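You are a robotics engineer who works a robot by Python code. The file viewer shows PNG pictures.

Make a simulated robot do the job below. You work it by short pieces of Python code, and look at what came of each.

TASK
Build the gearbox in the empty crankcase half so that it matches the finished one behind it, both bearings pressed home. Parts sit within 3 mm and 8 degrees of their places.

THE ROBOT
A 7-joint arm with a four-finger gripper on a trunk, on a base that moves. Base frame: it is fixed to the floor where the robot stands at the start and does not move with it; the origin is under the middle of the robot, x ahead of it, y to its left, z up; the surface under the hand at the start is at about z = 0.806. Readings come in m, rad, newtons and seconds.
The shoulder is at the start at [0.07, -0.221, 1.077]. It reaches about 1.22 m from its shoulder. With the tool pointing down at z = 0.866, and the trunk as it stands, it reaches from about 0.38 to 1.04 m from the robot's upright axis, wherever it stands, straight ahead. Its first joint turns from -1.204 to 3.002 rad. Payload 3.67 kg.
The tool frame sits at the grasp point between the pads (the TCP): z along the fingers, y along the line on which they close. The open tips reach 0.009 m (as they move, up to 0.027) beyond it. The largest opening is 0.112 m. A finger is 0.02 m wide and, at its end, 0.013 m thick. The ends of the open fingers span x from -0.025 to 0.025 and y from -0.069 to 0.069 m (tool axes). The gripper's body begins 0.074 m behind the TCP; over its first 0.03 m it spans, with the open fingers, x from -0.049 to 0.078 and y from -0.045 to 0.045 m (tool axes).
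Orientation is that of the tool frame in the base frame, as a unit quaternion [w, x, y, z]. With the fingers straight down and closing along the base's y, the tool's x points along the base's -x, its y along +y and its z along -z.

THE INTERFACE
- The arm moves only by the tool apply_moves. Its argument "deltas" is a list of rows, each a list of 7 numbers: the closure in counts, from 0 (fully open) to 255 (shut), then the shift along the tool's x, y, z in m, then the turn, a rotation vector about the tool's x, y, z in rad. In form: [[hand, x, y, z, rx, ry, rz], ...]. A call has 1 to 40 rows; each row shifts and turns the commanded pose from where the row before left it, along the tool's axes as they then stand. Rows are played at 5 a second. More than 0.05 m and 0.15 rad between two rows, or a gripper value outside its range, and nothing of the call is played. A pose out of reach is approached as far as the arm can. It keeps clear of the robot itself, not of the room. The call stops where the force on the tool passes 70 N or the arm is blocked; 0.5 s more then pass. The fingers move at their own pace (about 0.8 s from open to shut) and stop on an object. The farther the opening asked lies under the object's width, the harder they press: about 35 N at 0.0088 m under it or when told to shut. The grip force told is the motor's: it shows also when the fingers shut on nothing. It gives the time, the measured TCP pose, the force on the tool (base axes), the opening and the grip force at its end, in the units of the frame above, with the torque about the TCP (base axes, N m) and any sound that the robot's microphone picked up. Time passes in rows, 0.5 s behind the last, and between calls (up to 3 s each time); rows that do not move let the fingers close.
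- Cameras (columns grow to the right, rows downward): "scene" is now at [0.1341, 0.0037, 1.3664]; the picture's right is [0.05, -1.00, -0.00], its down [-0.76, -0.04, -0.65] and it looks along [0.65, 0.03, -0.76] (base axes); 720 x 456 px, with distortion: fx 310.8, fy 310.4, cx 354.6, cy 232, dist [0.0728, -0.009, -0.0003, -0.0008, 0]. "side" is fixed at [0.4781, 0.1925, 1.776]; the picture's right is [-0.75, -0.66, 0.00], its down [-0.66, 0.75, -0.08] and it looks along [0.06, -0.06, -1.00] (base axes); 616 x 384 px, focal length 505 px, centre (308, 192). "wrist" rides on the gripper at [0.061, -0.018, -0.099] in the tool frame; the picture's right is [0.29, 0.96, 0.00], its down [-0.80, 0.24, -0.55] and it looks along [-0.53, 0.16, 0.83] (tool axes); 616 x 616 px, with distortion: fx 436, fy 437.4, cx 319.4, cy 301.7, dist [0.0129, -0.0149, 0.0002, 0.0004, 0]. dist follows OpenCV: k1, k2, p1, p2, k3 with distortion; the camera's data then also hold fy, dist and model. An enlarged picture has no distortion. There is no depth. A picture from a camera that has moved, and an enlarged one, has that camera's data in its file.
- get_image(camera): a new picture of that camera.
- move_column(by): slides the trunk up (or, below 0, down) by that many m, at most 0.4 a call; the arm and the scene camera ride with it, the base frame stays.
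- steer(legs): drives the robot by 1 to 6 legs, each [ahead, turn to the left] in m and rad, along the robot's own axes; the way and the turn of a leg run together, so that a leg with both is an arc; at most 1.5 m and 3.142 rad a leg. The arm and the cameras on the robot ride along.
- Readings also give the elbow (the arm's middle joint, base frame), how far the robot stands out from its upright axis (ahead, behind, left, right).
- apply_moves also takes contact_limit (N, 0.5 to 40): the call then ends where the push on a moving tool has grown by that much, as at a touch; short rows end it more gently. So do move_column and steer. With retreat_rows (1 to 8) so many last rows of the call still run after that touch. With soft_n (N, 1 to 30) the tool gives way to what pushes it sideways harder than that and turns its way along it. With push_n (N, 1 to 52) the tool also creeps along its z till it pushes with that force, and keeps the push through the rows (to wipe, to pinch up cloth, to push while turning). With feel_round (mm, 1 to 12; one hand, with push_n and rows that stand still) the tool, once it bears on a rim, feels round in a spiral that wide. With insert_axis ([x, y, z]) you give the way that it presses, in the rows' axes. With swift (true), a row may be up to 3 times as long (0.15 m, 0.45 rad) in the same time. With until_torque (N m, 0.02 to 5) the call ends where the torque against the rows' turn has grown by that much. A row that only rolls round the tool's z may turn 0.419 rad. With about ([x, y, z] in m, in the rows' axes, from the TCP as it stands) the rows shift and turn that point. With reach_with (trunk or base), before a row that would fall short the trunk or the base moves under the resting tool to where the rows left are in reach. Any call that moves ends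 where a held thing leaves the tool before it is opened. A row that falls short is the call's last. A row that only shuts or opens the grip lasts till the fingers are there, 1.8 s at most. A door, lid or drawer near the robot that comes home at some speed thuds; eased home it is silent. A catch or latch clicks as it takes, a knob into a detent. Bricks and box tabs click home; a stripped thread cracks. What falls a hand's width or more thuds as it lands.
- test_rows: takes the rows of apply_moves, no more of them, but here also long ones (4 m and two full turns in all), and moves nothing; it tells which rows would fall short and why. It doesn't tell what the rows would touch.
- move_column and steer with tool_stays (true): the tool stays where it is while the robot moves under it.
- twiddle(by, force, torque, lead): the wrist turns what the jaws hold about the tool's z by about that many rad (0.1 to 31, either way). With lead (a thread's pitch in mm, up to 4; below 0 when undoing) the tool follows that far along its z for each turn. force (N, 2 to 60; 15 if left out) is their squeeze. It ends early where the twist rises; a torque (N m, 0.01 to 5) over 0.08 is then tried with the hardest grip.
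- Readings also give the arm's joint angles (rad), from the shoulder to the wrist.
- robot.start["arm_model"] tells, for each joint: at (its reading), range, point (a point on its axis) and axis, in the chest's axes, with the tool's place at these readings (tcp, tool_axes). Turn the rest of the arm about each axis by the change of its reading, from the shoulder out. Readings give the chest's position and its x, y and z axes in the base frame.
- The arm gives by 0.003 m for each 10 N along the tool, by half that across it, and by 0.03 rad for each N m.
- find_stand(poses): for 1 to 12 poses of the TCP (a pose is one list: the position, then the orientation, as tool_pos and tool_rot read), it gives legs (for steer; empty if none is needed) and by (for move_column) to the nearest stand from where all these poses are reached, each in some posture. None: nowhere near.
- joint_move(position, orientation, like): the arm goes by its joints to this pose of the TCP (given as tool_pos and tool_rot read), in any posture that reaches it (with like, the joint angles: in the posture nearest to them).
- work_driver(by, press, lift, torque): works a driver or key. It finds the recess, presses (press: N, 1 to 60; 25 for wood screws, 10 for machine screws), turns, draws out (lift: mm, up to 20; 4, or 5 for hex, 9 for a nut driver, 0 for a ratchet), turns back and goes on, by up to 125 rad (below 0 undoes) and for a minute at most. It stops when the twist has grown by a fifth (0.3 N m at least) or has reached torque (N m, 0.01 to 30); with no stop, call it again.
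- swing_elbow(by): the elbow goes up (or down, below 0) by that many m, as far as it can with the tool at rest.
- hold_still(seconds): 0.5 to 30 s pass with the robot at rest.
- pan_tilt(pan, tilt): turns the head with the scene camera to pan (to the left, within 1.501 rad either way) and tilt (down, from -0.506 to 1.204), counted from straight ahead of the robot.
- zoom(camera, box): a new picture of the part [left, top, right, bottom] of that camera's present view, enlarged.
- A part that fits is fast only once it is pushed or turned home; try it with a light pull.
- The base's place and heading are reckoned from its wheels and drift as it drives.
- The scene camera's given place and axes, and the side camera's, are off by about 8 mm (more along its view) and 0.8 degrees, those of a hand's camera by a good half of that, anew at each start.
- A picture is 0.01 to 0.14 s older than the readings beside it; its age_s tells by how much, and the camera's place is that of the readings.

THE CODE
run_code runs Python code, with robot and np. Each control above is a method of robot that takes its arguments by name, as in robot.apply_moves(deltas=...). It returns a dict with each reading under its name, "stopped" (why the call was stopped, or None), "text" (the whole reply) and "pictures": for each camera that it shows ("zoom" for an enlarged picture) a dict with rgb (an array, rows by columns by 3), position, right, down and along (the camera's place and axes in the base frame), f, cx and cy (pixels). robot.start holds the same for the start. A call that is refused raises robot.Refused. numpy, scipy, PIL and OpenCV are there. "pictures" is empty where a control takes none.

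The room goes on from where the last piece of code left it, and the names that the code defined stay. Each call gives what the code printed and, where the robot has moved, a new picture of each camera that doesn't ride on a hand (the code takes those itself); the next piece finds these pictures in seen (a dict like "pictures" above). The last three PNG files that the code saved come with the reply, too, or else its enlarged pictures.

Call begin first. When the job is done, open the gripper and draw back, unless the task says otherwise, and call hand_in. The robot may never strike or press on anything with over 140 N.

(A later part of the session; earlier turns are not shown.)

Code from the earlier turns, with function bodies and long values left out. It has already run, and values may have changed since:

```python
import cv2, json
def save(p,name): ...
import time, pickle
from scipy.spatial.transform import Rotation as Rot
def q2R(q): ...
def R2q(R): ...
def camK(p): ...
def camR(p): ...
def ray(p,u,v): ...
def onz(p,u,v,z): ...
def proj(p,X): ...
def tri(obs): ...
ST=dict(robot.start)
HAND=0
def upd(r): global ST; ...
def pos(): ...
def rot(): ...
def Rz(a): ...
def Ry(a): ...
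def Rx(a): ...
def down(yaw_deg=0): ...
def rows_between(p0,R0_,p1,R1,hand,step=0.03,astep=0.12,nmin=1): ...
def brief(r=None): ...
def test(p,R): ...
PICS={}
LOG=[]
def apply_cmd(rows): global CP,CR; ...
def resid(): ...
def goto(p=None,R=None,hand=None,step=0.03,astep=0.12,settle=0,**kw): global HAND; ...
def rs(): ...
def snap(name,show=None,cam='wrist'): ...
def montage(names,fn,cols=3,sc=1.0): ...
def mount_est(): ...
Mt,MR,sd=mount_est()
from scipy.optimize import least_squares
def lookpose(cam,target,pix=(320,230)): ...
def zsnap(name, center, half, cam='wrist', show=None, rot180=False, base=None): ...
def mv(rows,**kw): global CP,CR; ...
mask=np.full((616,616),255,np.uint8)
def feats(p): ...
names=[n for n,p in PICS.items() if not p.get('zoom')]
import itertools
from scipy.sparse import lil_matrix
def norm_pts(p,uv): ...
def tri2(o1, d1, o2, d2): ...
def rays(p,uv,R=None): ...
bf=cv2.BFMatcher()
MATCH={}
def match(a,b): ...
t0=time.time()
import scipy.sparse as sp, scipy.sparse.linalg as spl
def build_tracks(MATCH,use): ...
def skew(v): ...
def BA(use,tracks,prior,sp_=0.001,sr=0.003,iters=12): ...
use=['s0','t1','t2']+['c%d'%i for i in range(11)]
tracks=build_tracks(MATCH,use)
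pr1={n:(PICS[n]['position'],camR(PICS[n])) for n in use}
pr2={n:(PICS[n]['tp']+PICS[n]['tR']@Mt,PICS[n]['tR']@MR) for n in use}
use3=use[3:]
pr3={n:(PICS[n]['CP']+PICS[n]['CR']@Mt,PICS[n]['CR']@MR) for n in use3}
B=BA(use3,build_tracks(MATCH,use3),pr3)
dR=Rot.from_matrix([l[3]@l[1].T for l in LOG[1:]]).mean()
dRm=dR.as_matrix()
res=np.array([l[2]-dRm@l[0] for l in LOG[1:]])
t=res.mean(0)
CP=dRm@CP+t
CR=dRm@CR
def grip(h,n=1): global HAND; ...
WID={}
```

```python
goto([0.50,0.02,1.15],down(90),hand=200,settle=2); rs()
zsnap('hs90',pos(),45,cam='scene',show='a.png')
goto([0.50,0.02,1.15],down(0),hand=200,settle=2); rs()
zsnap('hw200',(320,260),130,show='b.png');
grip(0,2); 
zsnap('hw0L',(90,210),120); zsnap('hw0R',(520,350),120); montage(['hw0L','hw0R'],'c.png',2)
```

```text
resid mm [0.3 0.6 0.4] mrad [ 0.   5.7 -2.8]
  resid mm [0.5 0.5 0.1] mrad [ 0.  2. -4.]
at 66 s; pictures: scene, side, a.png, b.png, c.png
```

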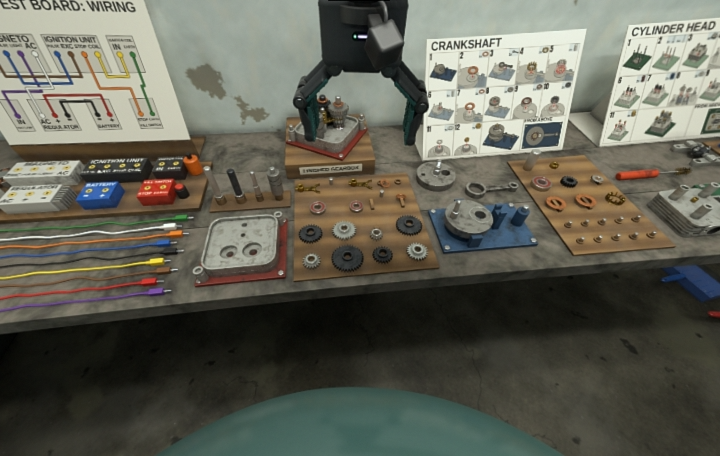

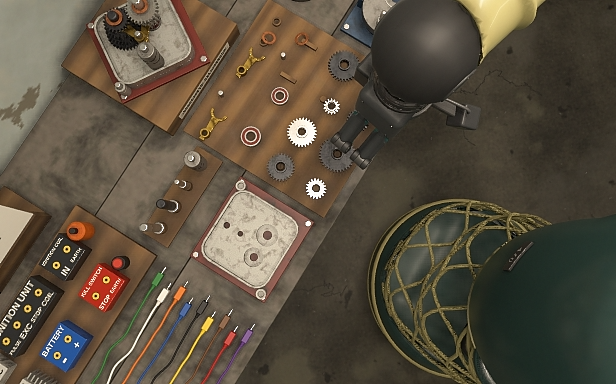

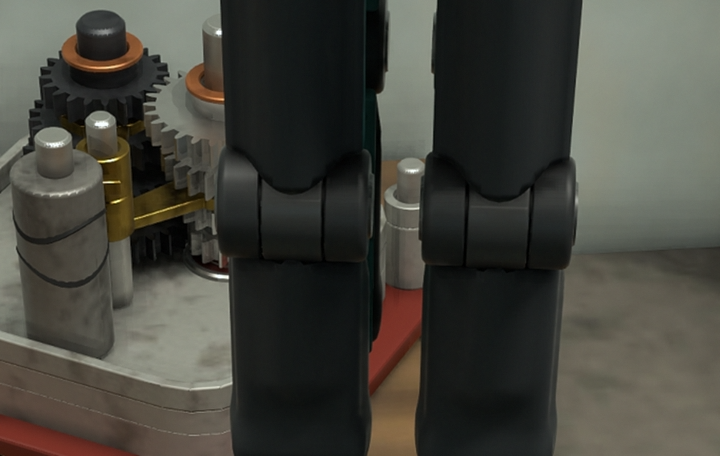

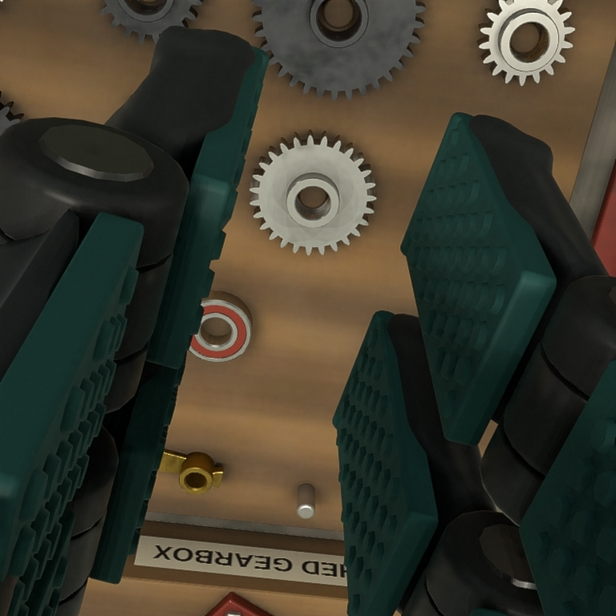

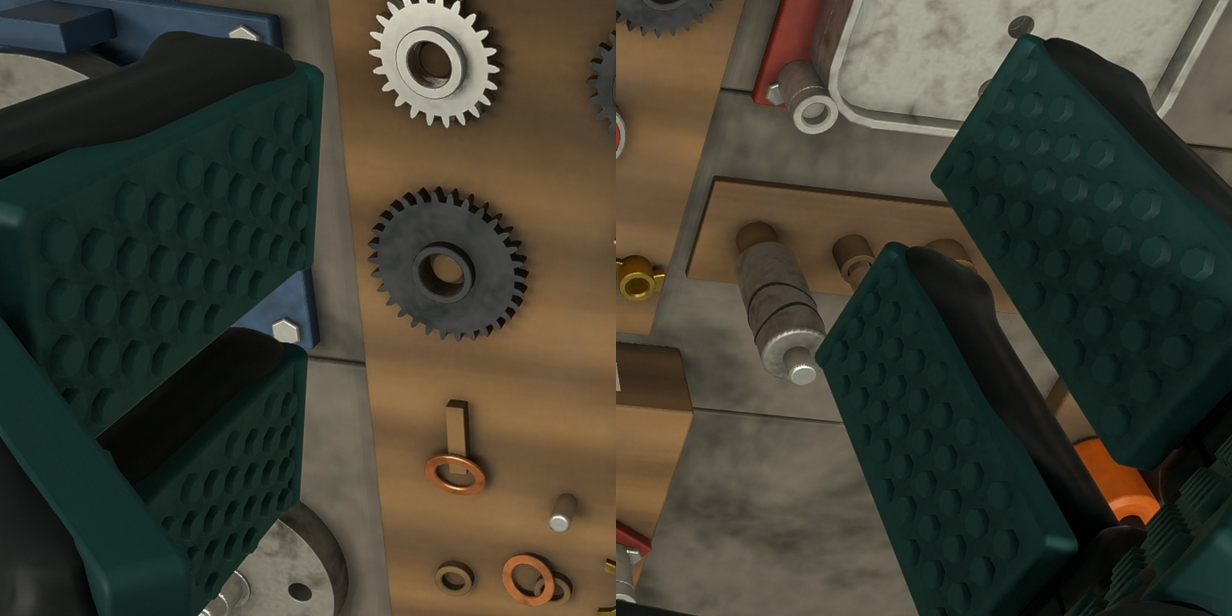

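```python
B=BA(use,tracks,pr1); HT,HR=B['ht'],B['hR']
def setpose(p,P,R):
    if 'pos0' not in p: p['pos0']=np.array(p['position']).copy(); p['R0']=camR(p)
    p['position']=np.array(P); p['right'],p['down'],p['along']=R[:,0],R[:,1],R[:,2]
def nominal(p):
    if 'pos0' not in p: p['pos0']=np.array(p['position']).copy(); p['R0']=camR(p)
    return p['pos0']+p['R0']@HT,p['R0']@HR
for n,p in PICS.items():
    if p['cam']=='wrist': setpose(p,*nominal(p))
for i,n in enumerate(use): setpose(PICS[n],B['P'][i],B['R'][i])
good=np.array([B['e'][B['op']==t].max()<0.7 and (B['op']==t).sum()>=3 for t in range(len(B['X']))])
h,e=np.histogram(B['X'][good,2],bins=np.arange(0.79,0.85,0.001)); print([(round(a,3),b) for a,b in zip(e,h) if b>2])
P=PICS
OBJ={}
for n,(u,v,z) in dict(B1=(322,68,.825),S2=(433,84,.825),B4=(207,48,.825),S3=(87,32,.825),S4=(308,183,.825),B3=(407,194,.825),S1=(215,142,.825),brS=(256,259,.82),brL=(363,277,.82),fork1=(381,349,.82),fork2=(248,340,.82),dow1=(307,357,.827),dow2=(174,288,.827),wash1=(163,319,.815)).items():
    OBJ[n]=onz(P['h60'],u,v,z)
OBJ['B2']=onz(P['h190'],106,771-616,.825); OBJ['wash2']=onz(P['h190'],120,881-616,.815)
for n,(a,b) in dict(hL=((290,93),(235,163)),hS=((366,104),(315,174)),hRod=((319,172),(269,240)),hDrum=((314,213),(266,280)),boss1=((203,226),(149,295)),boss2=((470,27),(416,105))).items():
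    OBJ[n]=tri([(P['t2'],*a),(P['c0'],*b)])
for n,(a,b) in dict(shS=((394,413),(1147-616,750-616)),shB=((327,396),(1105-616,838-616)),rod=((264,382),(1076-616,902-616)),drum=((194,385),(1056-616,969-616))).items():
    OBJ[n]=tri([(P['t2'],*a),(P['c4'],*b)])
for n in OBJ: print(n,OBJ[n])
```

```text
[(np.float64(0.793), np.int64(6)), (np.float64(0.794), np.int64(11)), (np.float64(0.795), np.int64(7)), (np.float64(0.796), np.int64(4)), (np.float64(0.797), np.int64(6)), (np.float64(0.798), np.int64(3)), (np.float64(0.799), np.int64(3)), (np.float64(0.8), np.int64(10)), (np.float64(0.801), np.int64(5)), (np.float64(0.802), np.int64(4)), (np.float64(0.803), np.int64(8)), (np.float64(0.804), np.int64(22)), (np.float64(0.805), np.int64(13)), (np.float64(0.806), np.int64(3)), (np.float64(0.808), np.int64(14)), (np.float64(0.809), np.int64(11)), (np.float64(0.81), np.int64(3)), (np.float64(0.815), np.int64(17)), (np.float64(0.816), np.int64(5)), (np.float64(0.818), np.int64(3)), (np.float64(0.819), np.int64(3)), (np.float64(0.821), np.int64(4)), (np.float64(0.822), np.int64(7)), (np.float64(0.824), np.int64(264)), (np.float64(0.825), np.int64(64))]
B1 [0.5343 0.0411 0.825 ]
S2 [0.521  0.1149 0.825 ]
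B4 [ 0.5458 -0.0332  0.825 ]
S3 [ 0.5599 -0.1078  0.825 ]
S4 [0.6107 0.0543 0.825 ]
B3 [0.596  0.1292 0.825 ]
S1 [ 0.6024 -0.0181  0.825 ]
brS [0.6891 0.0312 0.82  ]
brL [0.6778 0.1245 0.82  ]
fork1 [0.7487 0.17   0.82  ]
fork2 [0.7778 0.0435 0.82  ]
dow1 [0.775  0.1025 0.827 ]
dow2 [ 0.735  -0.0308  0.827 ]
wash1 [ 0.7818 -0.0389  0.815 ]
B2 [ 0.6335 -0.0941  0.825 ]
wash2 [ 0.7319 -0.0825  0.815 ]
hL [0.5297 0.2453 0.8163]
hS [0.5212 0.2931 0.8177]
hRod [0.5697 0.2769 0.8232]
hDrum [0.5972 0.2818 0.8273]
boss1 [0.6249 0.2101 0.8386]
boss2 [0.4656 0.3308 0.8367]
shS [0.6918 0.3712 0.9051]
shB [0.6992 0.3235 0.8965]
rod [0.7072 0.2782 0.889 ]
drum [0.7141 0.2315 0.8989]
at 66 s; pictures: none, as the robot has not moved
```

```python
RAD=dict(B1=.045,B2=.04,B3=.035,B4=.03,S1=.025,S2=.03,S3=.032,S4=.036,brS=.028,brL=.028,fork1=.042,fork2=.042,dow1=.025,dow2=.025,wash1=.028,wash2=.028,hL=.03,hS=.03,hRod=.03,hDrum=.025,boss1=.022,boss2=.022,shS=.055,shB=.055,rod=.05,drum=.055)
ZC={k:v.copy() for k,v in OBJ.items()}
for k in['shS','shB','rod','drum']: ZC[k][2]=0.86
ZC['fork1']+=[0,-0.018,0]; ZC['fork2']+=[0,-0.018,0]
STA={}
def station(name,objs):
    b=snap(name); setpose(b,*nominal(b)); STA[name]=[]
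    for o in objs:
        u,v=proj(b,ZC[o])[0]; d=(ZC[o]-b['position'])@b['along']
        if not(10<u<606 and 10<v<606) or mask[int(v),int(u)]==0: continue
        half=max(52,int(436*RAD[o]/d))
        z=zsnap(name+'_'+o,(u,v),half); z['base']=name; setpose(z,*nominal(z)); STA[name].append(name+'_'+o)
    print(name,[s.split('_')[1] for s in STA[name]])
tray=['B1','B2','B3','B4','S1','S2','S3','S4','brS','brL','fork1','fork2','dow1','dow2','wash1','wash2']
case=['hL','hS','hRod','hDrum','boss1','boss2']; rack=['shS','shB','rod','drum']
for i,(p,y,objs) in enumerate([([0.52,-0.07,0.96],0,tray),([0.52,0.08,0.96],0,tray),([0.70,0.11,0.97],0,tray),([0.70,-0.04,0.95],0,tray),([0.72,0.0,0.96],-90,tray),([0.72,-0.06,0.96],75,tray),([0.58,-0.05,0.97],75,tray),([0.59,0.07,0.97],-90,tray)]):
    goto(p,down(y),hand=0,settle=2); station('a%d'%i,objs)
montage(['a%d'%i for i in range(8)],'a.png',4,0.6)
```

```text
a0 ['B1', 'B2', 'B4', 'S1', 'S3', 'S4', 'brS', 'dow2', 'wash2']
a1 ['B1', 'B3', 'S2', 'S4', 'brS', 'brL', 'fork1']
a2 ['brS', 'brL', 'fork1', 'fork2', 'dow1']
a3 ['S4', 'brS', 'fork2', 'dow2', 'wash1', 'wash2']
a4 ['B2', 'brS', 'fork2', 'dow2', 'wash1', 'wash2']
a5 ['B2', 'B3', 'S1', 'brS', 'brL', 'fork1', 'fork2', 'dow1', 'dow2', 'wash1', 'wash2']
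a6 ['B1', 'B2', 'B3', 'B4', 'S1', 'S2', 'S3', 'S4', 'brS', 'brL', 'wash2']
a7 ['B1', 'B2', 'B3', 'B4', 'S1', 'S3', 'S4', 'brS', 'brL', 'wash2']
at 90 s; pictures: scene, side, a.png
```

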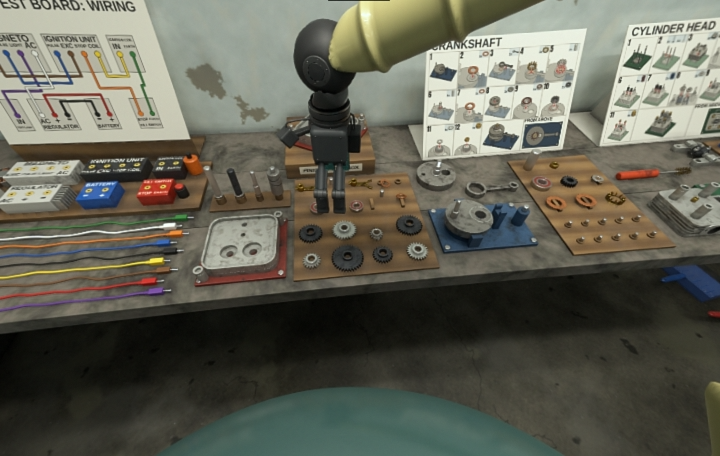

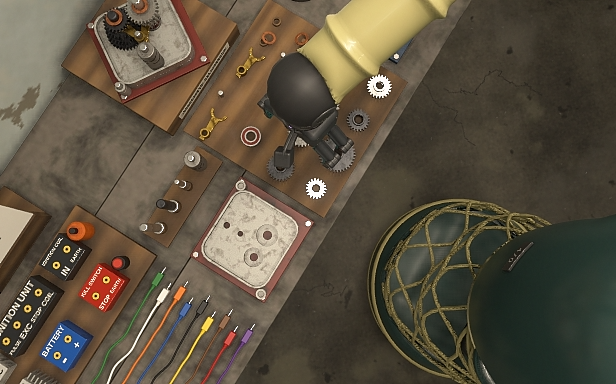

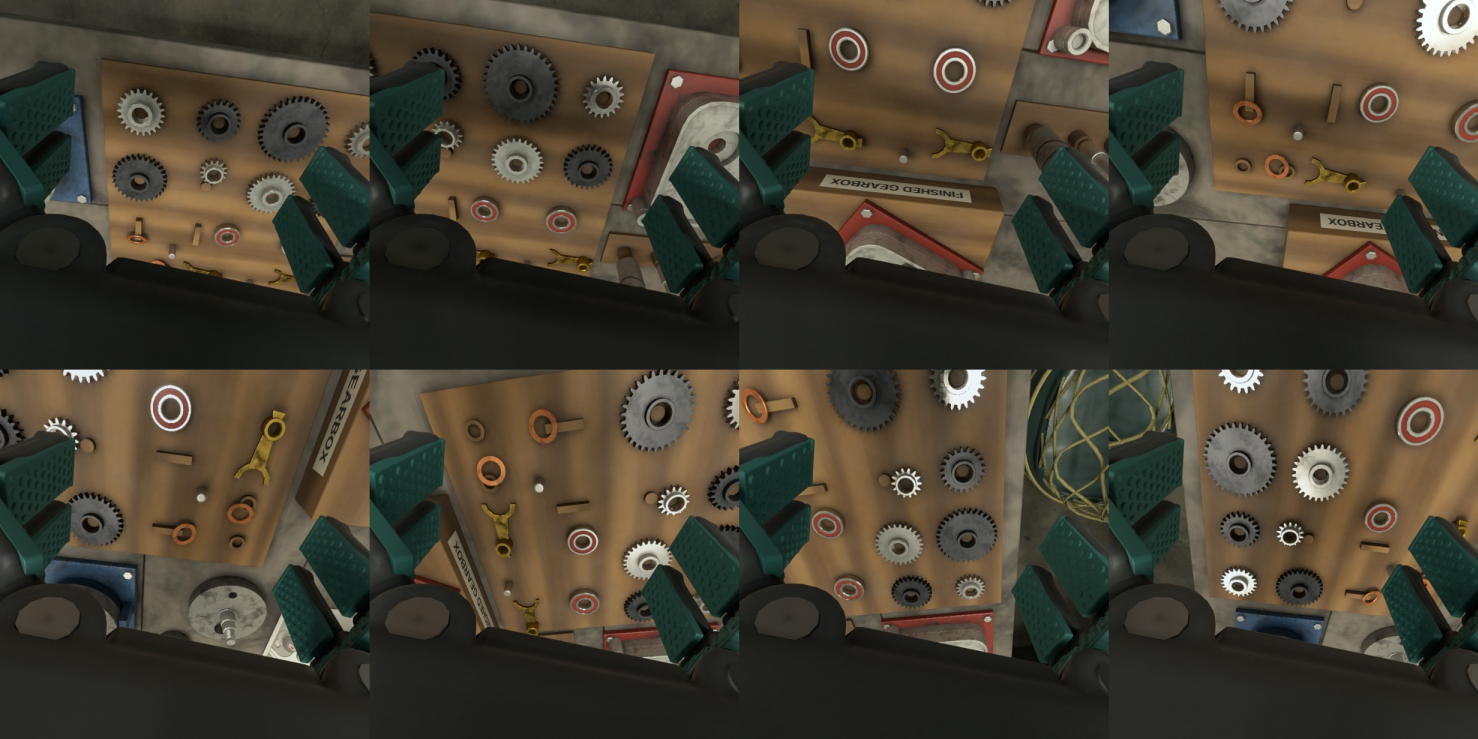

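```python
goto([0.55,0.15,1.0],down(0))
for i,(p,y,objs) in enumerate([([0.53,0.26,0.95],0,case),([0.55,0.24,0.96],70,case),([0.54,0.27,0.96],-90,case),([0.50,0.27,0.92],0,case),([0.66,0.29,1.0],0,rack+case),([0.70,0.30,1.0],-90,rack+case),([0.70,0.27,1.0],70,rack+case)]):
    if i==4: goto([0.55,0.28,1.0])
    goto(p,down(y),hand=0,settle=2); station('b%d'%i,objs)
goto([0.56,0.28,1.02],down(0))
p,R,s=lookpose((0.48,0.29,0.97),(0.70,0.30,0.86)); print(p,s)
goto(p,R,settle=2); station('b7',rack+['boss1'])
goto([0.56,0.2,1.02],down(0))
montage(['b%d'%i for i in range(8)],'a.png',4,0.6)
montage(STA['b7'][:4],'b.png',2,0.9)
```

```text
b0 ['hL', 'hS', 'hRod', 'hDrum', 'boss1', 'boss2']
b1 ['hL', 'hS', 'hRod', 'hDrum', 'boss1', 'boss2']
b2 ['hL', 'hS', 'hRod', 'hDrum', 'boss1']
b3 ['hL', 'hS', 'hRod', 'hDrum', 'boss2']
b4 ['shS', 'shB', 'rod', 'drum', 'hDrum', 'boss1']
b5 ['shB', 'rod', 'drum', 'hS', 'hDrum', 'boss1']
b6 ['shS', 'shB', 'rod', 'drum', 'hS', 'hRod', 'hDrum']
[0.5912 0.2987 0.9322] [-5.1063 39.8661]
b7 ['shS', 'shB', 'rod', 'drum', 'boss1']
at 125 s; pictures: scene, side, a.png, b.png
```

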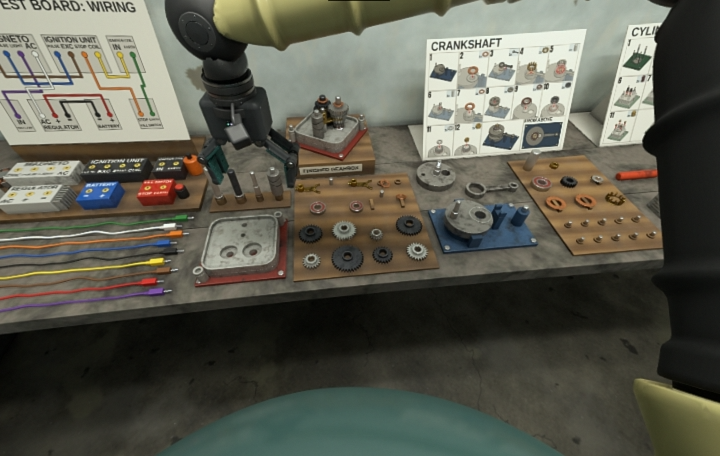

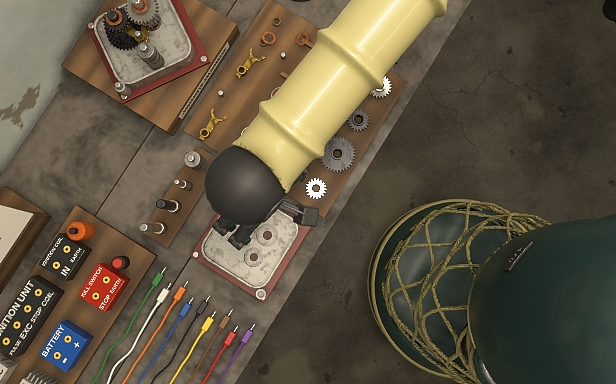

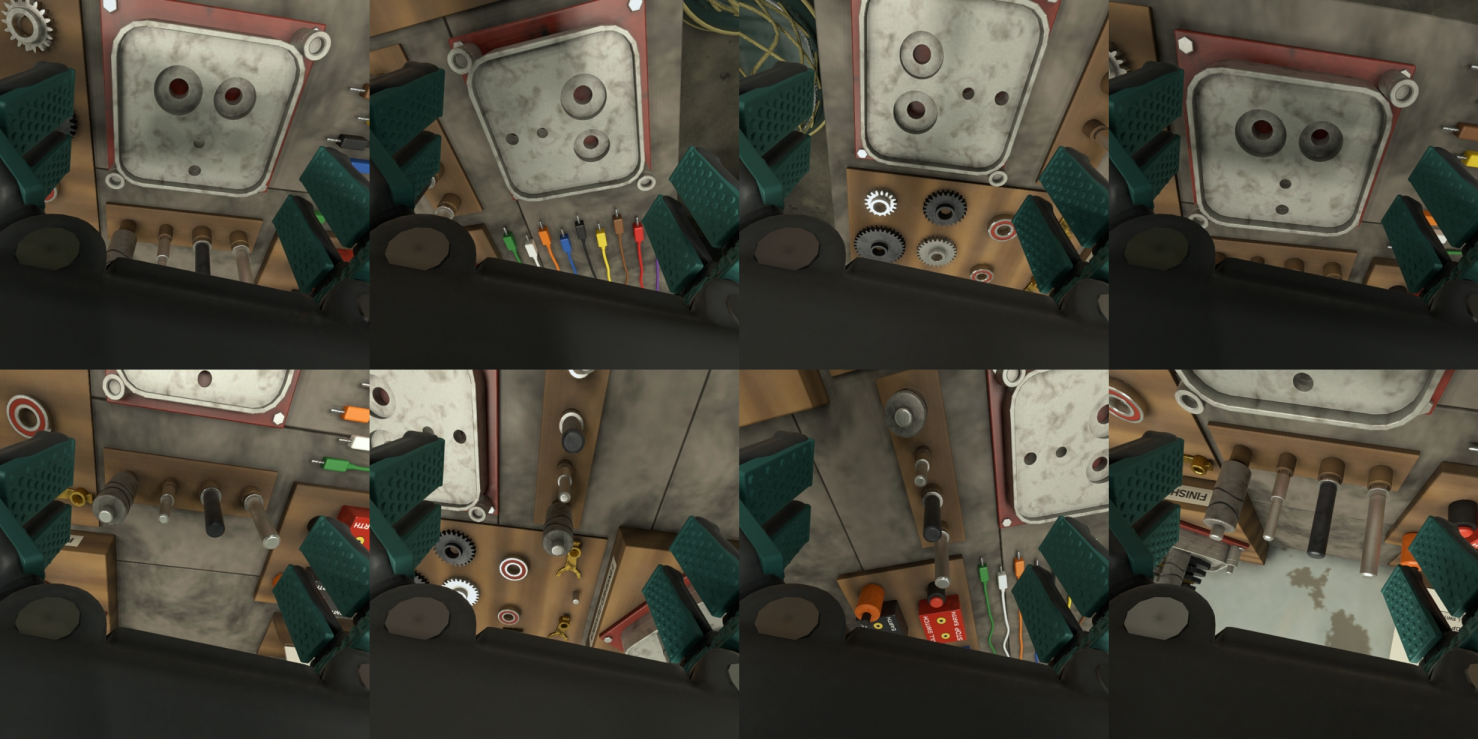

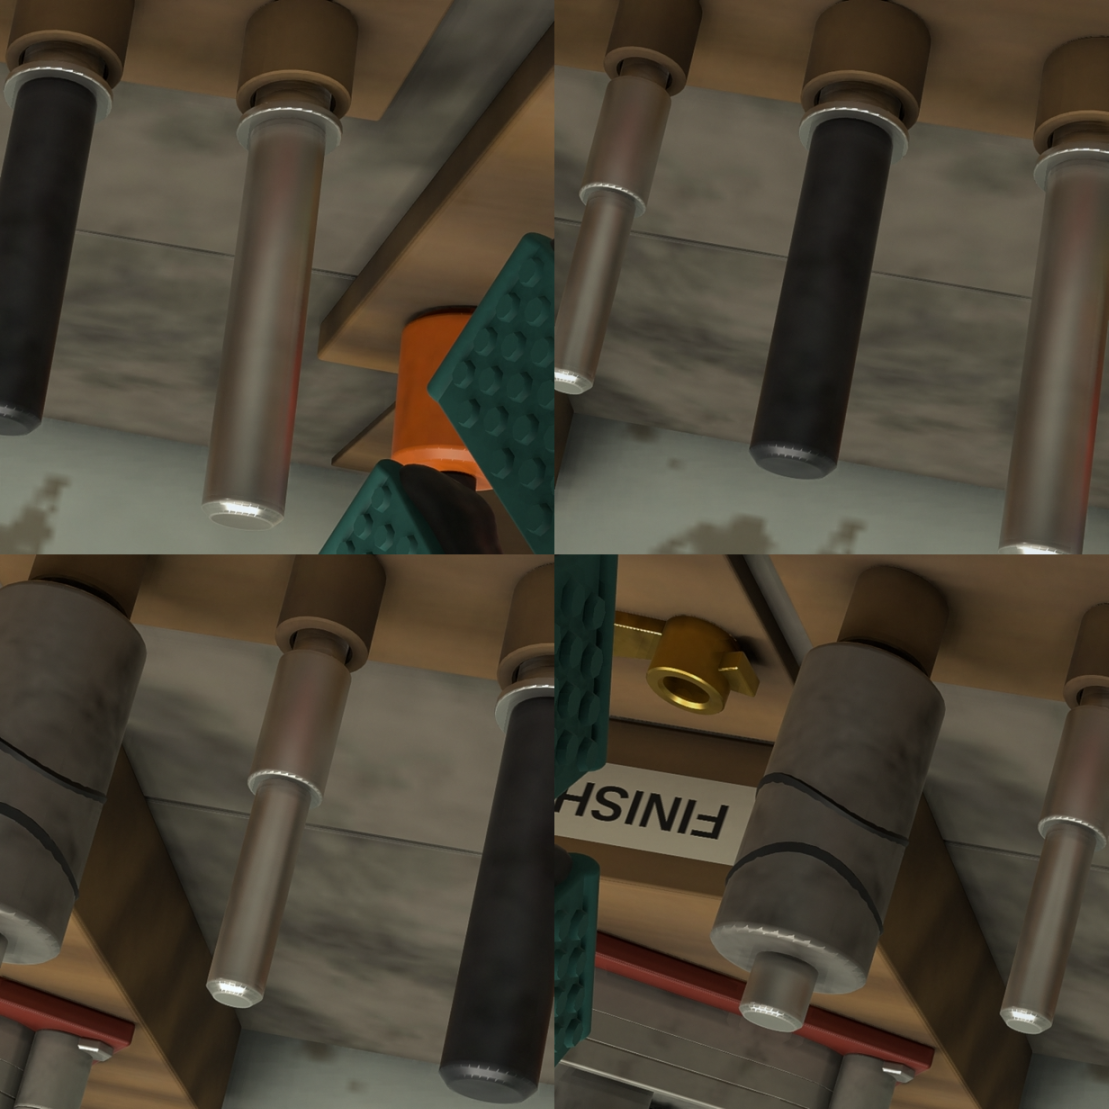

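```python
new=['a%d'%i for i in range(8)]+['b%d'%i for i in range(8)]
cv2.setNumThreads(4)
def match(a,b,ratio=0.85,tol=0.004):
    pa,pb=PICS[a],PICS[b]; ka,da=feats(pa); kb,db=feats(pb)
    D=(da**2).sum(1)[:,None]+(db**2).sum(1)[None]-2*da@db.T
    j=np.argpartition(D,1,axis=1)[:,:2]; d=np.take_along_axis(D,j,1)
    ok=d[:,0]<ratio**2*d[:,1]; ia=np.nonzero(ok)[0]; ib=j[ok,0]
    if len(ia)<12: return None
    X,e,t1,t2=tri2(pa['position'],rays(pa,ka[ia]),pb['position'],rays(pb,kb[ib]))
    ok=(e<tol)&(t1>0.1)&(t2>0.1)&(X[:,2]>0.785)&(X[:,2]<0.98)
    ia,ib=ia[ok],ib[ok]
    if len(ia)<12: return None
    E,inl=cv2.findEssentialMat(norm_pts(pa,ka[ia]),norm_pts(pb,kb[ib]),np.eye(3),cv2.RANSAC,0.999,1.0/436)
    if E is None: return None
    inl=inl.ravel()>0
    if inl.sum()<12: return None
    return ia[inl],ib[inl]
t0=time.time()
use2=use+new+['f1','f2','f3','f4']
for a,b in itertools.combinations(use2,2):
    if a in new or b in new or a[0]=='f' or b[0]=='f':
        m=match(a,b)
        if m is not None: MATCH[(a,b)]=m
print(time.time()-t0)
print({n:sum(len(v[0]) for k,v in MATCH.items() if n in k) for n in use2})
tracks2=build_tracks(MATCH,use2); print(len(tracks2))
prA={n:((PICS[n]['pos0']+PICS[n]['tp']+PICS[n]['tR']@Mt)/2,Rot.from_matrix([PICS[n]['R0'],PICS[n]['tR']@MR]).mean().as_matrix()) for n in use2}
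B2=BA(use2,tracks2,prA,0.0006,0.0015); print(time.time()-t0,'median px',np.median(B2['e']),'ht',B2['ht']*1000,'hr',Rot.from_matrix(B2['hR']).as_rotvec()*1000)
for n,r_ in zip(use2,B2['res']): print(n,np.round(r_,1))
print(B2['res'].std(0))
```

```text
55.801429748535156
{'s0': 462, 't1': 1623, 't2': 2032, 'c0': 1966, 'c1': 1916, 'c2': 1793, 'c3': 1673, 'c4': 1528, 'c5': 1517, 'c6': 1774, 'c7': 505, 'c8': 957, 'c9': 841, 'c10': 692, 'a0': 212, 'a1': 752, 'a2': 598, 'a3': 458, 'a4': 535, 'a5': 322, 'a6': 316, 'a7': 637, 'b0': 1166, 'b1': 1789, 'b2': 1554, 'b3': 1323, 'b4': 724, 'b5': 864, 'b6': 1101, 'b7': 441, 'f1': 95, 'f2': 84, 'f3': 26, 'f4': 18}
4504
154.9178478717804 median px 0.18096620710512235 ht [ 1.3427  3.5638 -2.7612] hr [ -3.7183  -1.6897 -11.7538]
s0 [-0.2 -0.1  0.1 -0.8 -0.3 -0. ]
t1 [-0.6 -0.3  0.1 -0.8  0.6  0.8]
t2 [-0.1  0.6  0.4 -0.1 -0.4 -0.8]
c0 [-0.3 -0.5  0.3 -0.8  0.7  0.1]
c1 [ 0.3  0.3  0.2  0.8  0.4 -0.3]
c2 [ 0.3  0.2  0.2  0.7  0.4 -1.1]
c3 [-0.2 -0.5  0.  -0.4  1.1  1.3]
c4 [ 0.6 -0.4  0.2  0.5 -0.9  1.4]
c5 [-0.4 -0.  -0.2 -0.  -0.9 -1. ]
c6 [-0.3 -0.2 -0.2 -0.8 -2.   0.4]
c7 [ 0.8  0.1 -0.2  0.8 -0.4 -0.2]
c8 [ 0.1  0.7 -0.7 -0.5 -1.5  0.4]
c9 [-0.5 -0.5 -0.4 -0.1  1.4  1.2]
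c10 [-0.4 -0.3  0.4 -0.4 -0.5 -0.1]
a0 [ 0.1  0.1 -0.6 -0.9 -1.9 -0.3]
a1 [ 0.3 -0.2  0.1  0.8  1.2 -0.7]
a2 [-0.3 -0.1 -0.   0.7 -1.  -0.3]
a3 [-0.3 -0.6  0.   0.2 -0.4  0.2]
a4 [ 0.2  0.1 -1.1  0.  -0.4  0.2]
a5 [ 0.7  0.4 -0.5 -0.5  0.4  0.8]
a6 [ 0.2 -0.2  0.4  0.7  1.4 -0.3]
a7 [ 0.1  0.1 -0.5 -0.9  0.  -0.6]
b0 [-0.   0.1 -0.3  1.  -0.1 -1. ]
b1 [ 0.3  0.   0.  -0.1  0.3 -0.2]
b2 [ 0.7  0.7  0.4  0.5  0.5 -0.2]
b3 [-0.6  0.1  0.4 -0.3  0.1 -0.3]
b4 [ 0.3  0.5 -0.3 -0.3 -0.7 -0.3]
b5 [ 0.   0.6  0.8  1.4 -0.8 -0.8]
b6 [-0.6 -0.1  0.3  0.7  1.9 -0.2]
b7 [ 0.5 -0.2  0.6  0.7  0.5  0.7]
f1 [-1.   0.4 -0.4 -1.1  0.6  1.1]
f2 [-0.5 -0.3 -0.1  0.7  0.4  0.7]
f3 [ 0.9 -0.6  0.7 -1.5  0.4 -0.3]
f4 [-0.  -0.1  0.  -0.  -0.1  0. ]
[0.4396 0.3622 0.4093 0.7098 0.893  0.6682]
at 125 s; pictures: none, as the robot has not moved
```

```python
HT,HR=B2['ht'],B2['hR']
MtT=Mt+MR@HT; MRT=MR@HR   # true mount in the tool frame
print(MtT,MRT)
def nominal(p):
    if 'pos0' not in p: p['pos0']=np.array(p['position']).copy(); p['R0']=camR(p)
    P0=(p['pos0']+p['tp']+p['tR']@Mt)/2; R0_=Rot.from_matrix([p['R0'],p['tR']@MR]).mean().as_matrix()
    return P0+R0_@HT,R0_@HR
for n,p in PICS.items():
    if p['cam']=='wrist': setpose(p,*nominal(p))
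for i,n in enumerate(use2):
    setpose(PICS[n],B2['P'][i],B2['R'][i])
    for z in STA.get(n,[])+([n+'z'] if n[0]=='f' else []): setpose(PICS[z],B2['P'][i],B2['R'][i])
def views_of(o): return [n for n in PICS if n.endswith('_'+o)]
montage([views_of('hL')[0],views_of('hS')[1],views_of('hRod')[0],views_of('hDrum')[1],views_of('boss1')[0],views_of('boss2')[0],'a2_brL','a2_brS'],'a.png',4,0.7)
montage(['a3_wash1','a4_wash1','a5_wash1','a3_dow2','a3_wash2','a4_wash2','a5_wash2','a2_dow1'],'b.png',4,0.7)
montage(['a2_fork1','a5_fork1','a3_fork2','a4_fork2','a5_fork2','a0_S1','a6_S1','a7_S1'],'c.png',4,0.7)
```

```text
[ 0.0592 -0.0169 -0.1038] [[ 0.2962 -0.792  -0.5338]
 [ 0.9551  0.2502  0.1588]
 [ 0.0077 -0.5569  0.8305]]
at 125 s; pictures: a.png, b.png, c.png
```

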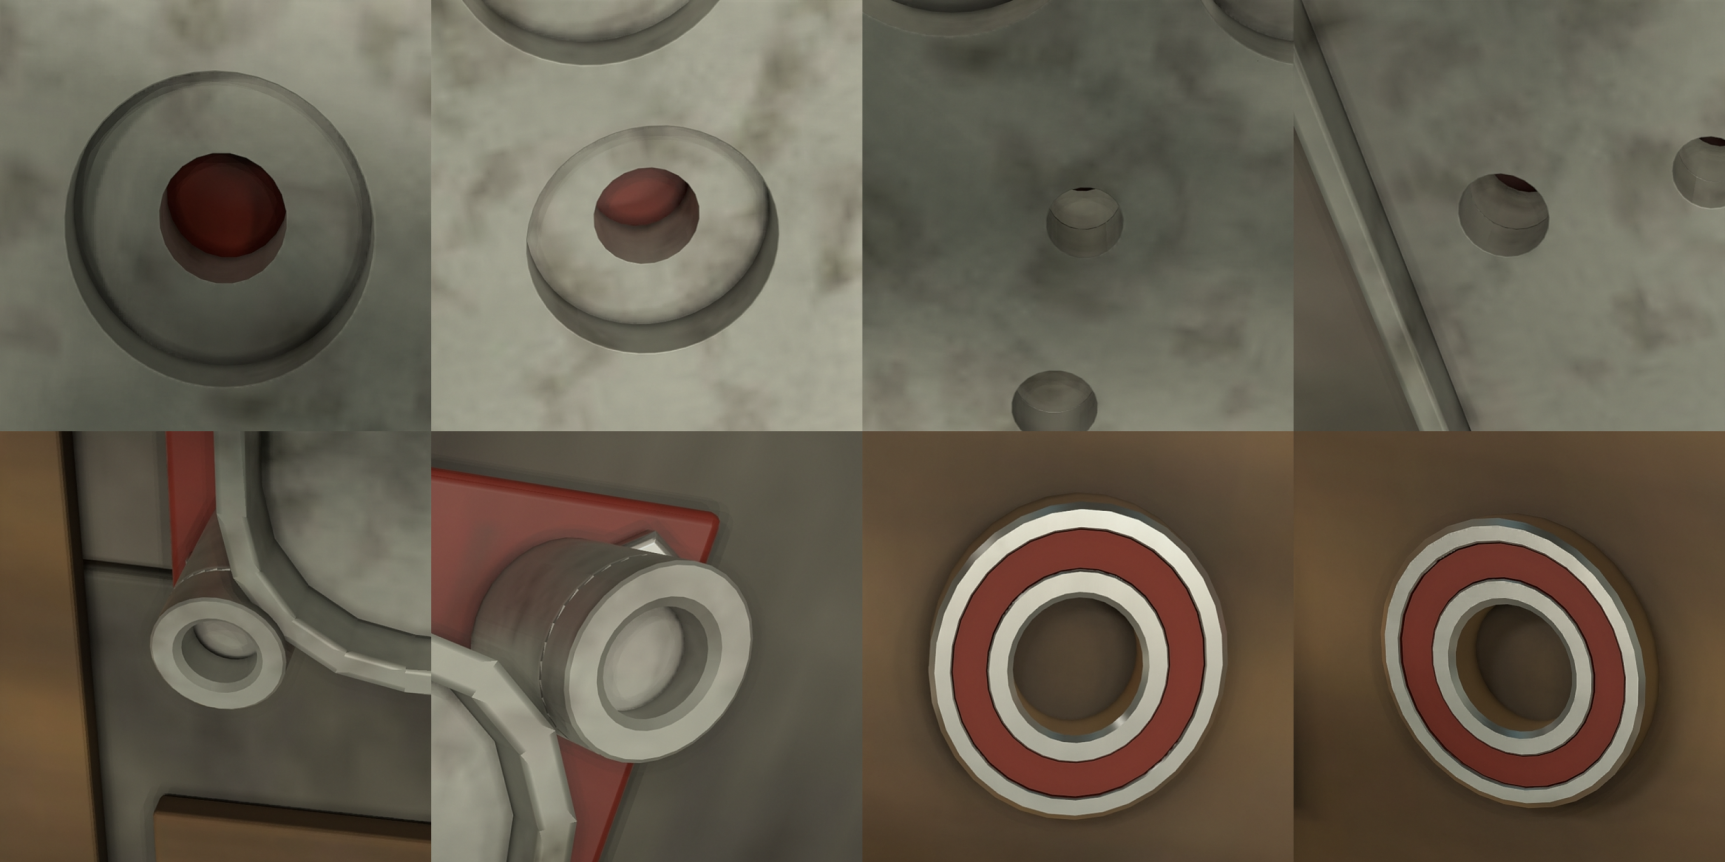

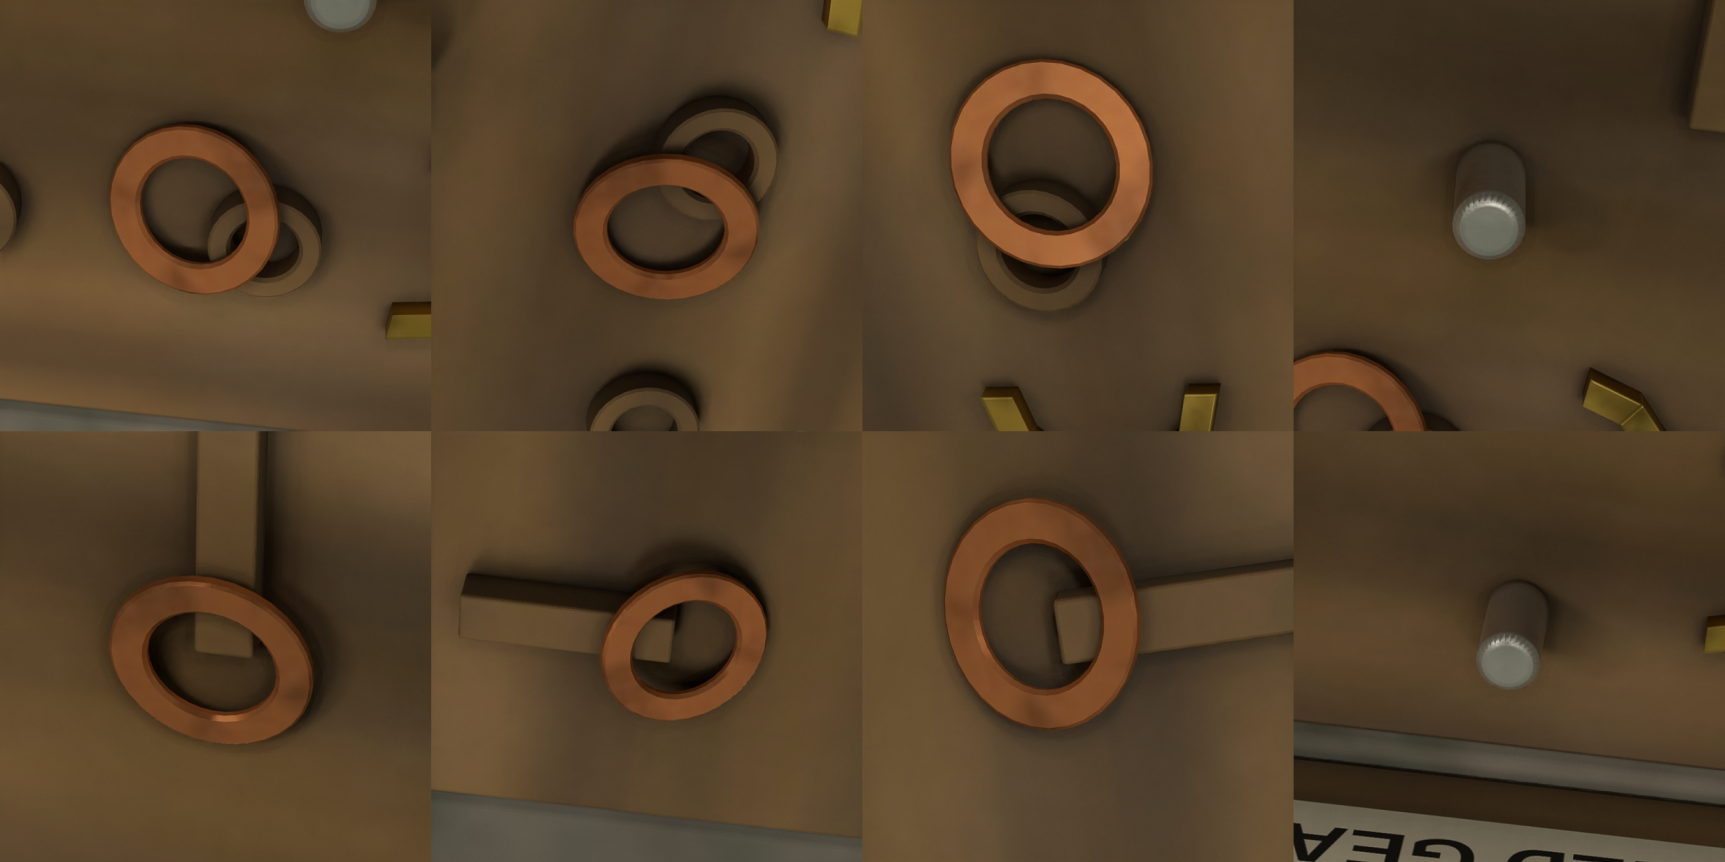

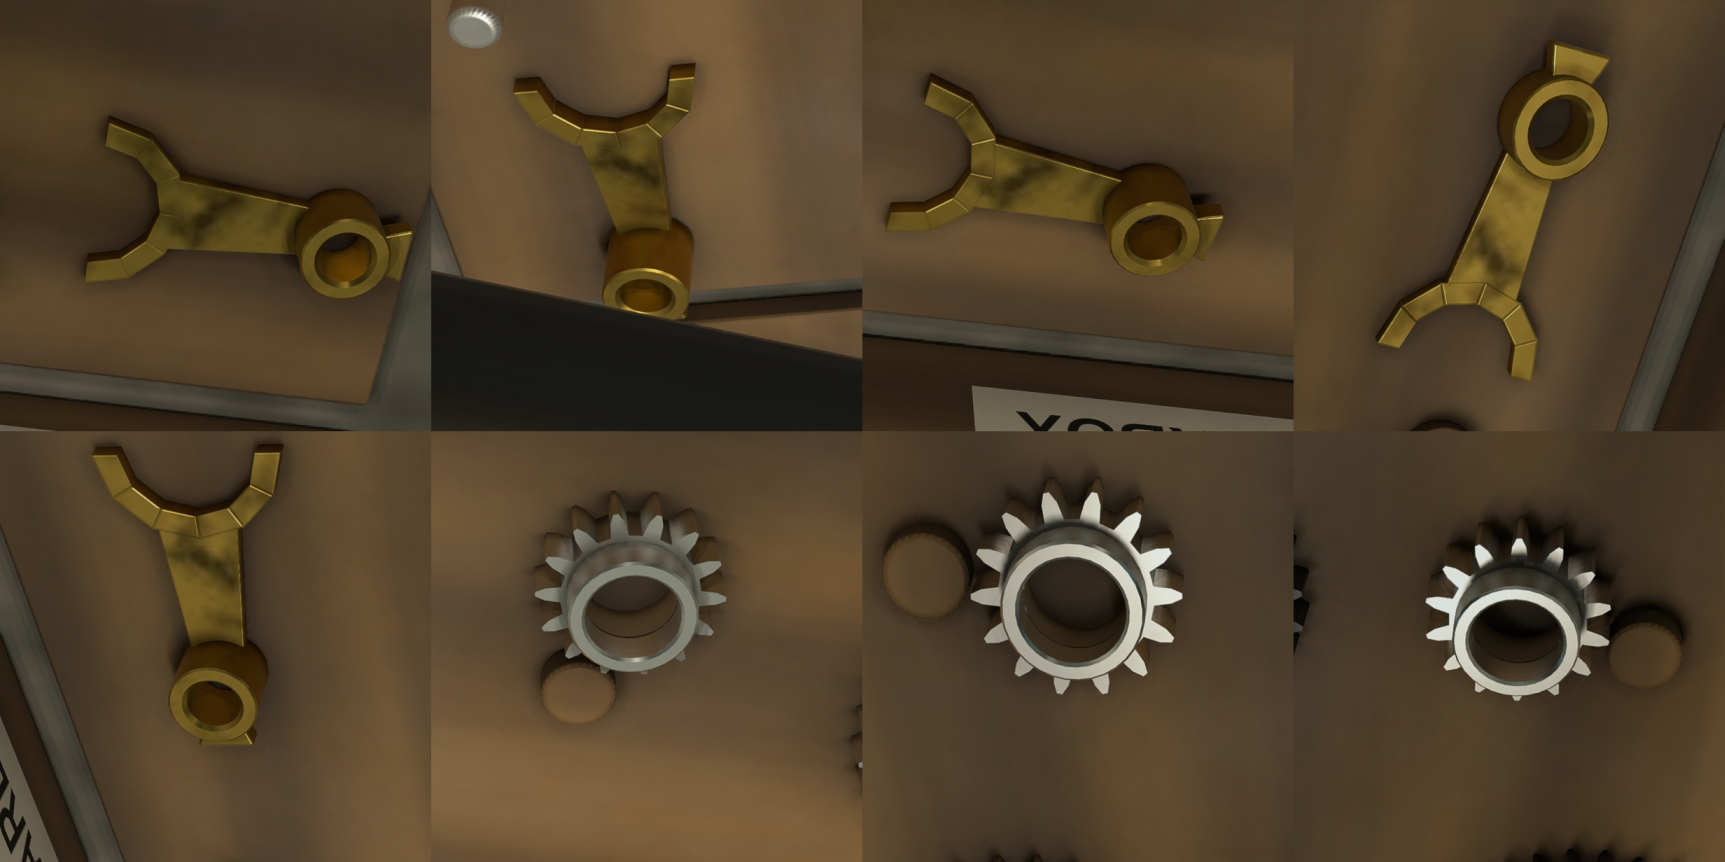

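```python
from scipy.ndimage import map_coordinates, gaussian_filter
def fimg(p):
    if 'fi' not in p: p['fi']=gaussian_filter(p['rgb'].astype(np.float32),(1.0,1.0,0))
    return p['fi']
def pj(p,X):
    c=(np.atleast_2d(X)-p['position'])@np.array([p['right'],p['down'],p['along']]).T
    x=c[:,:2]/c[:,2:]
    if 'dist' in p:
        k1,k2,p1,p2,k3=p['dist']; r2=(x**2).sum(1); a,b=x[:,0],x[:,1]; s=1+k1*r2+k2*r2**2+k3*r2**3
        x=np.c_[a*s+2*p1*a*b+p2*(r2+2*a*a),b*s+p1*(r2+2*b*b)+2*p2*a*b]
    return x*[p['f'],p.get('fy',p['f'])]+[p['cx'],p['cy']]
def circ(x,th):
    # x: cx,cy,cz,r,tx,ty
    R=Rot.from_rotvec([x[4],x[5],0]).as_matrix()
    return x[:3]+x[3]*np.c_[np.cos(th),np.sin(th),0*th]@R.T
def samp(p,uv):
    im=fimg(p); return np.stack([map_coordinates(im[...,k],[uv[...,1],uv[...,0]],order=1,mode='nearest') for k in range(3)],-1)
def edges(p,x,th,win,pol=0,cw=None):
    uv=pj(p,circ(x,th)); t=pj(p,circ(x,th+1e-3))-uv; t/=np.linalg.norm(t,axis=1)[:,None]; n=np.c_[t[:,1],-t[:,0]]
    out=pj(p,circ(x*[1,1,1,1.02,1,1],th))-uv; n*=np.sign((n*out).sum(1))[:,None]
    w=max(2.0,win*p['f']/np.linalg.norm(x[:3]-p['position'])); s=np.arange(-w,w+0.01,0.5)
    prof=sum(samp(p,uv[:,None]+s[None,:,None]*n[:,None]+k*t[:,None]) for k in(-1.5,0,1.5))/3
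    g=np.gradient(prof,axis=1)*2
    if cw is not None: g=np.maximum(g@np.array(cw),0)
    else: g=np.linalg.norm(g,axis=2)/1.7 if pol==0 else np.maximum(pol*g.mean(2),0)
    i=np.clip((g*np.exp(-0.5*(s/w)**2)).argmax(1),1,len(s)-2); k=np.arange(len(th)); a,b,c=g[k,i-1],g[k,i],g[k,i+1]
    d=np.clip(0.5*(a-c)/np.minimum(a-2*b+c,-1e-6),-1,1); e=uv+(s[i]+d*0.5)[:,None]*n
    H_,W_=p['rgb'].shape[:2]; ok=(b>1.0)&(uv[:,0]>3)&(uv[:,0]<W_-4)&(uv[:,1]>3)&(uv[:,1]<H_-4)
    return e,n,ok,b
def fitc(views,c,r,tilt=(0,0),free=(0,1,2,3),wins=(0.0012,0.0008,0.0005,0.0003,0.0003),pol=0,cw=None,arc=None,verbose=True,N=120):
    x=np.array([*c,r,*tilt],float); free=list(free); ps=[PICS[v] if isinstance(v,str) else v for v in views]
    th0=np.linspace(0,2*np.pi,N,endpoint=False)
    for win in wins:
        E=[]
        for p in ps:
            th=th0
            if arc is not None:   # (a0,a1) deg relative to the direction toward the camera
                d=p['position']-x[:3]; a=np.arctan2(d[1],d[0]); th=np.concatenate([a+np.radians(np.linspace(u,v,N//len(arc))) for u,v in arc])
            e,n,ok,b=edges(p,x,th,win,pol,cw); E.append((p,th[ok],e[ok],n[ok],np.linalg.norm(x[:3]-p['position'])/p['f']))
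        def f(z):
            y=x.copy(); y[free]=z
            return np.concatenate([((pj(p,circ(y,th))-e)*n).sum(1)*sc*1000 for p,th,e,n,sc in E if len(th)])
        s=least_squares(f,x[free],loss='cauchy',f_scale=max(0.06,win*150),x_scale=[1e-3 if i<4 else 0.1 for i in free]); x[free]=s.x
    if verbose: print('   c',np.round(x[:3]*1000,2),'d %.2f'%(x[3]*2000),'tilt',np.round(np.degrees(x[4:]),1),'med res %.3f'%np.median(abs(s.fun)),'n',len(s.fun))
    return x
def score(ps,x,pol=0,N=48):
    th=np.linspace(0,2*np.pi,N,endpoint=False); s=0
    for p in ps:
        a=samp(p,pj(p,circ(x+[0,0,0,0.00025,0,0],th))); b=samp(p,pj(p,circ(x-[0,0,0,0.00025,0,0],th)))
        d=np.linalg.norm(a-b,axis=1) if pol==0 else pol*(a-b).mean(1)
        s+=(np.sign(d)*np.sqrt(abs(d))).mean()
    return s
def overlay(v,xs,col=(0,255,0),pts=None,lines=None):
    p=PICS[v] if isinstance(v,str) else v; im=p['rgb'].copy()
    for x in xs:
        x=np.array(list(x)+[0,0]*(len(x)==4)); uv=pj(p,circ(x,np.linspace(0,2*np.pi,72,endpoint=False)))
        for u in uv:
            if abs(u).max()<5000: cv2.circle(im,(int(u[0]*16),int(u[1]*16)),18,col,-1,cv2.LINE_AA,4)
    if pts is not None:
        for u in pj(p,np.array(pts)): cv2.drawMarker(im,(int(round(u[0])),int(round(u[1]))),(255,0,255),cv2.MARKER_CROSS,12,1)
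    if lines is not None:
        for L in lines:
            uv=pj(p,np.array(L)); cv2.polylines(im,[(uv*16).astype(np.int32)],False,(0,255,255),1,cv2.LINE_AA,4)
    return im
def mpt(names,cols,sc,x,y):
    i=int(y/sc//616)*cols+int(x/sc//616); return PICS[names[i]],x/sc%616,y/sc%616
nm=[views_of('hL')[0],views_of('hS')[1],views_of('hRod')[0],views_of('hDrum')[1],views_of('boss1')[0],views_of('boss2')[0],'a2_brL','a2_brS']
good=np.array([B2['e'][B2['op']==t].max()<0.7 and (B2['op']==t).sum()>=4 for t in range(len(B2['X']))]); XG=B2['X'][good]
m=(abs(XG[:,0]-0.55)<0.05)&(abs(XG[:,1]-0.27)<0.05); ZF=np.median(XG[m,2]); print('floor',ZF,m.sum(),np.percentile(XG[m,2],[25,75]))
F={}
F['hL']=fitc(views_of('hL'),onz(*mpt(nm,4,.7,219,229),ZF),0.0178,wins=(.001,.0006,.0004,.0003))
F['hS']=fitc(views_of('hS'),onz(*mpt(nm,4,.7,652,239),ZF),0.0163,wins=(.001,.0006,.0004,.0003))
F['hRod']=fitc(views_of('hRod'),onz(*mpt(nm,4,.7,1085,223),ZF),0.0045)
F['hDrum']=fitc(views_of('hDrum'),onz(*mpt(nm,4,.7,1504,214),ZF),0.0055)
F['hL2']=fitc(views_of('hL'),[*F['hL'][:2],ZF-0.008],0.008)
F['hS2']=fitc(views_of('hS'),[*F['hS'][:2],ZF-0.008],0.007)
montage([overlay(v,[F[k] for k in F]) for v in views_of('hL')[:2]+views_of('hS')[:2]+views_of('hRod')[:2]+views_of('hDrum')[:2]],'a.png',4,0.7)
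```

```text
floor 0.8296709706148754 177 [0.8296 0.8298]
   c [529.4  246.15 827.27] d 36.21 tilt [0. 0.] med res 0.120 n 458
   c [521.12 293.03 826.97] d 32.42 tilt [0. 0.] med res 0.142 n 575
   c [568.94 277.36 829.92] d 10.62 tilt [0. 0.] med res 0.056 n 600
   c [598.52 282.45 829.89] d 12.59 tilt [0. 0.] med res 0.070 n 831
   c [529.65 246.37 821.04] d 17.29 tilt [0. 0.] med res 0.058 n 480
   c [521.58 293.57 821.02] d 15.33 tilt [0. 0.] med res 0.066 n 696
at 125 s; pictures: a.png
```

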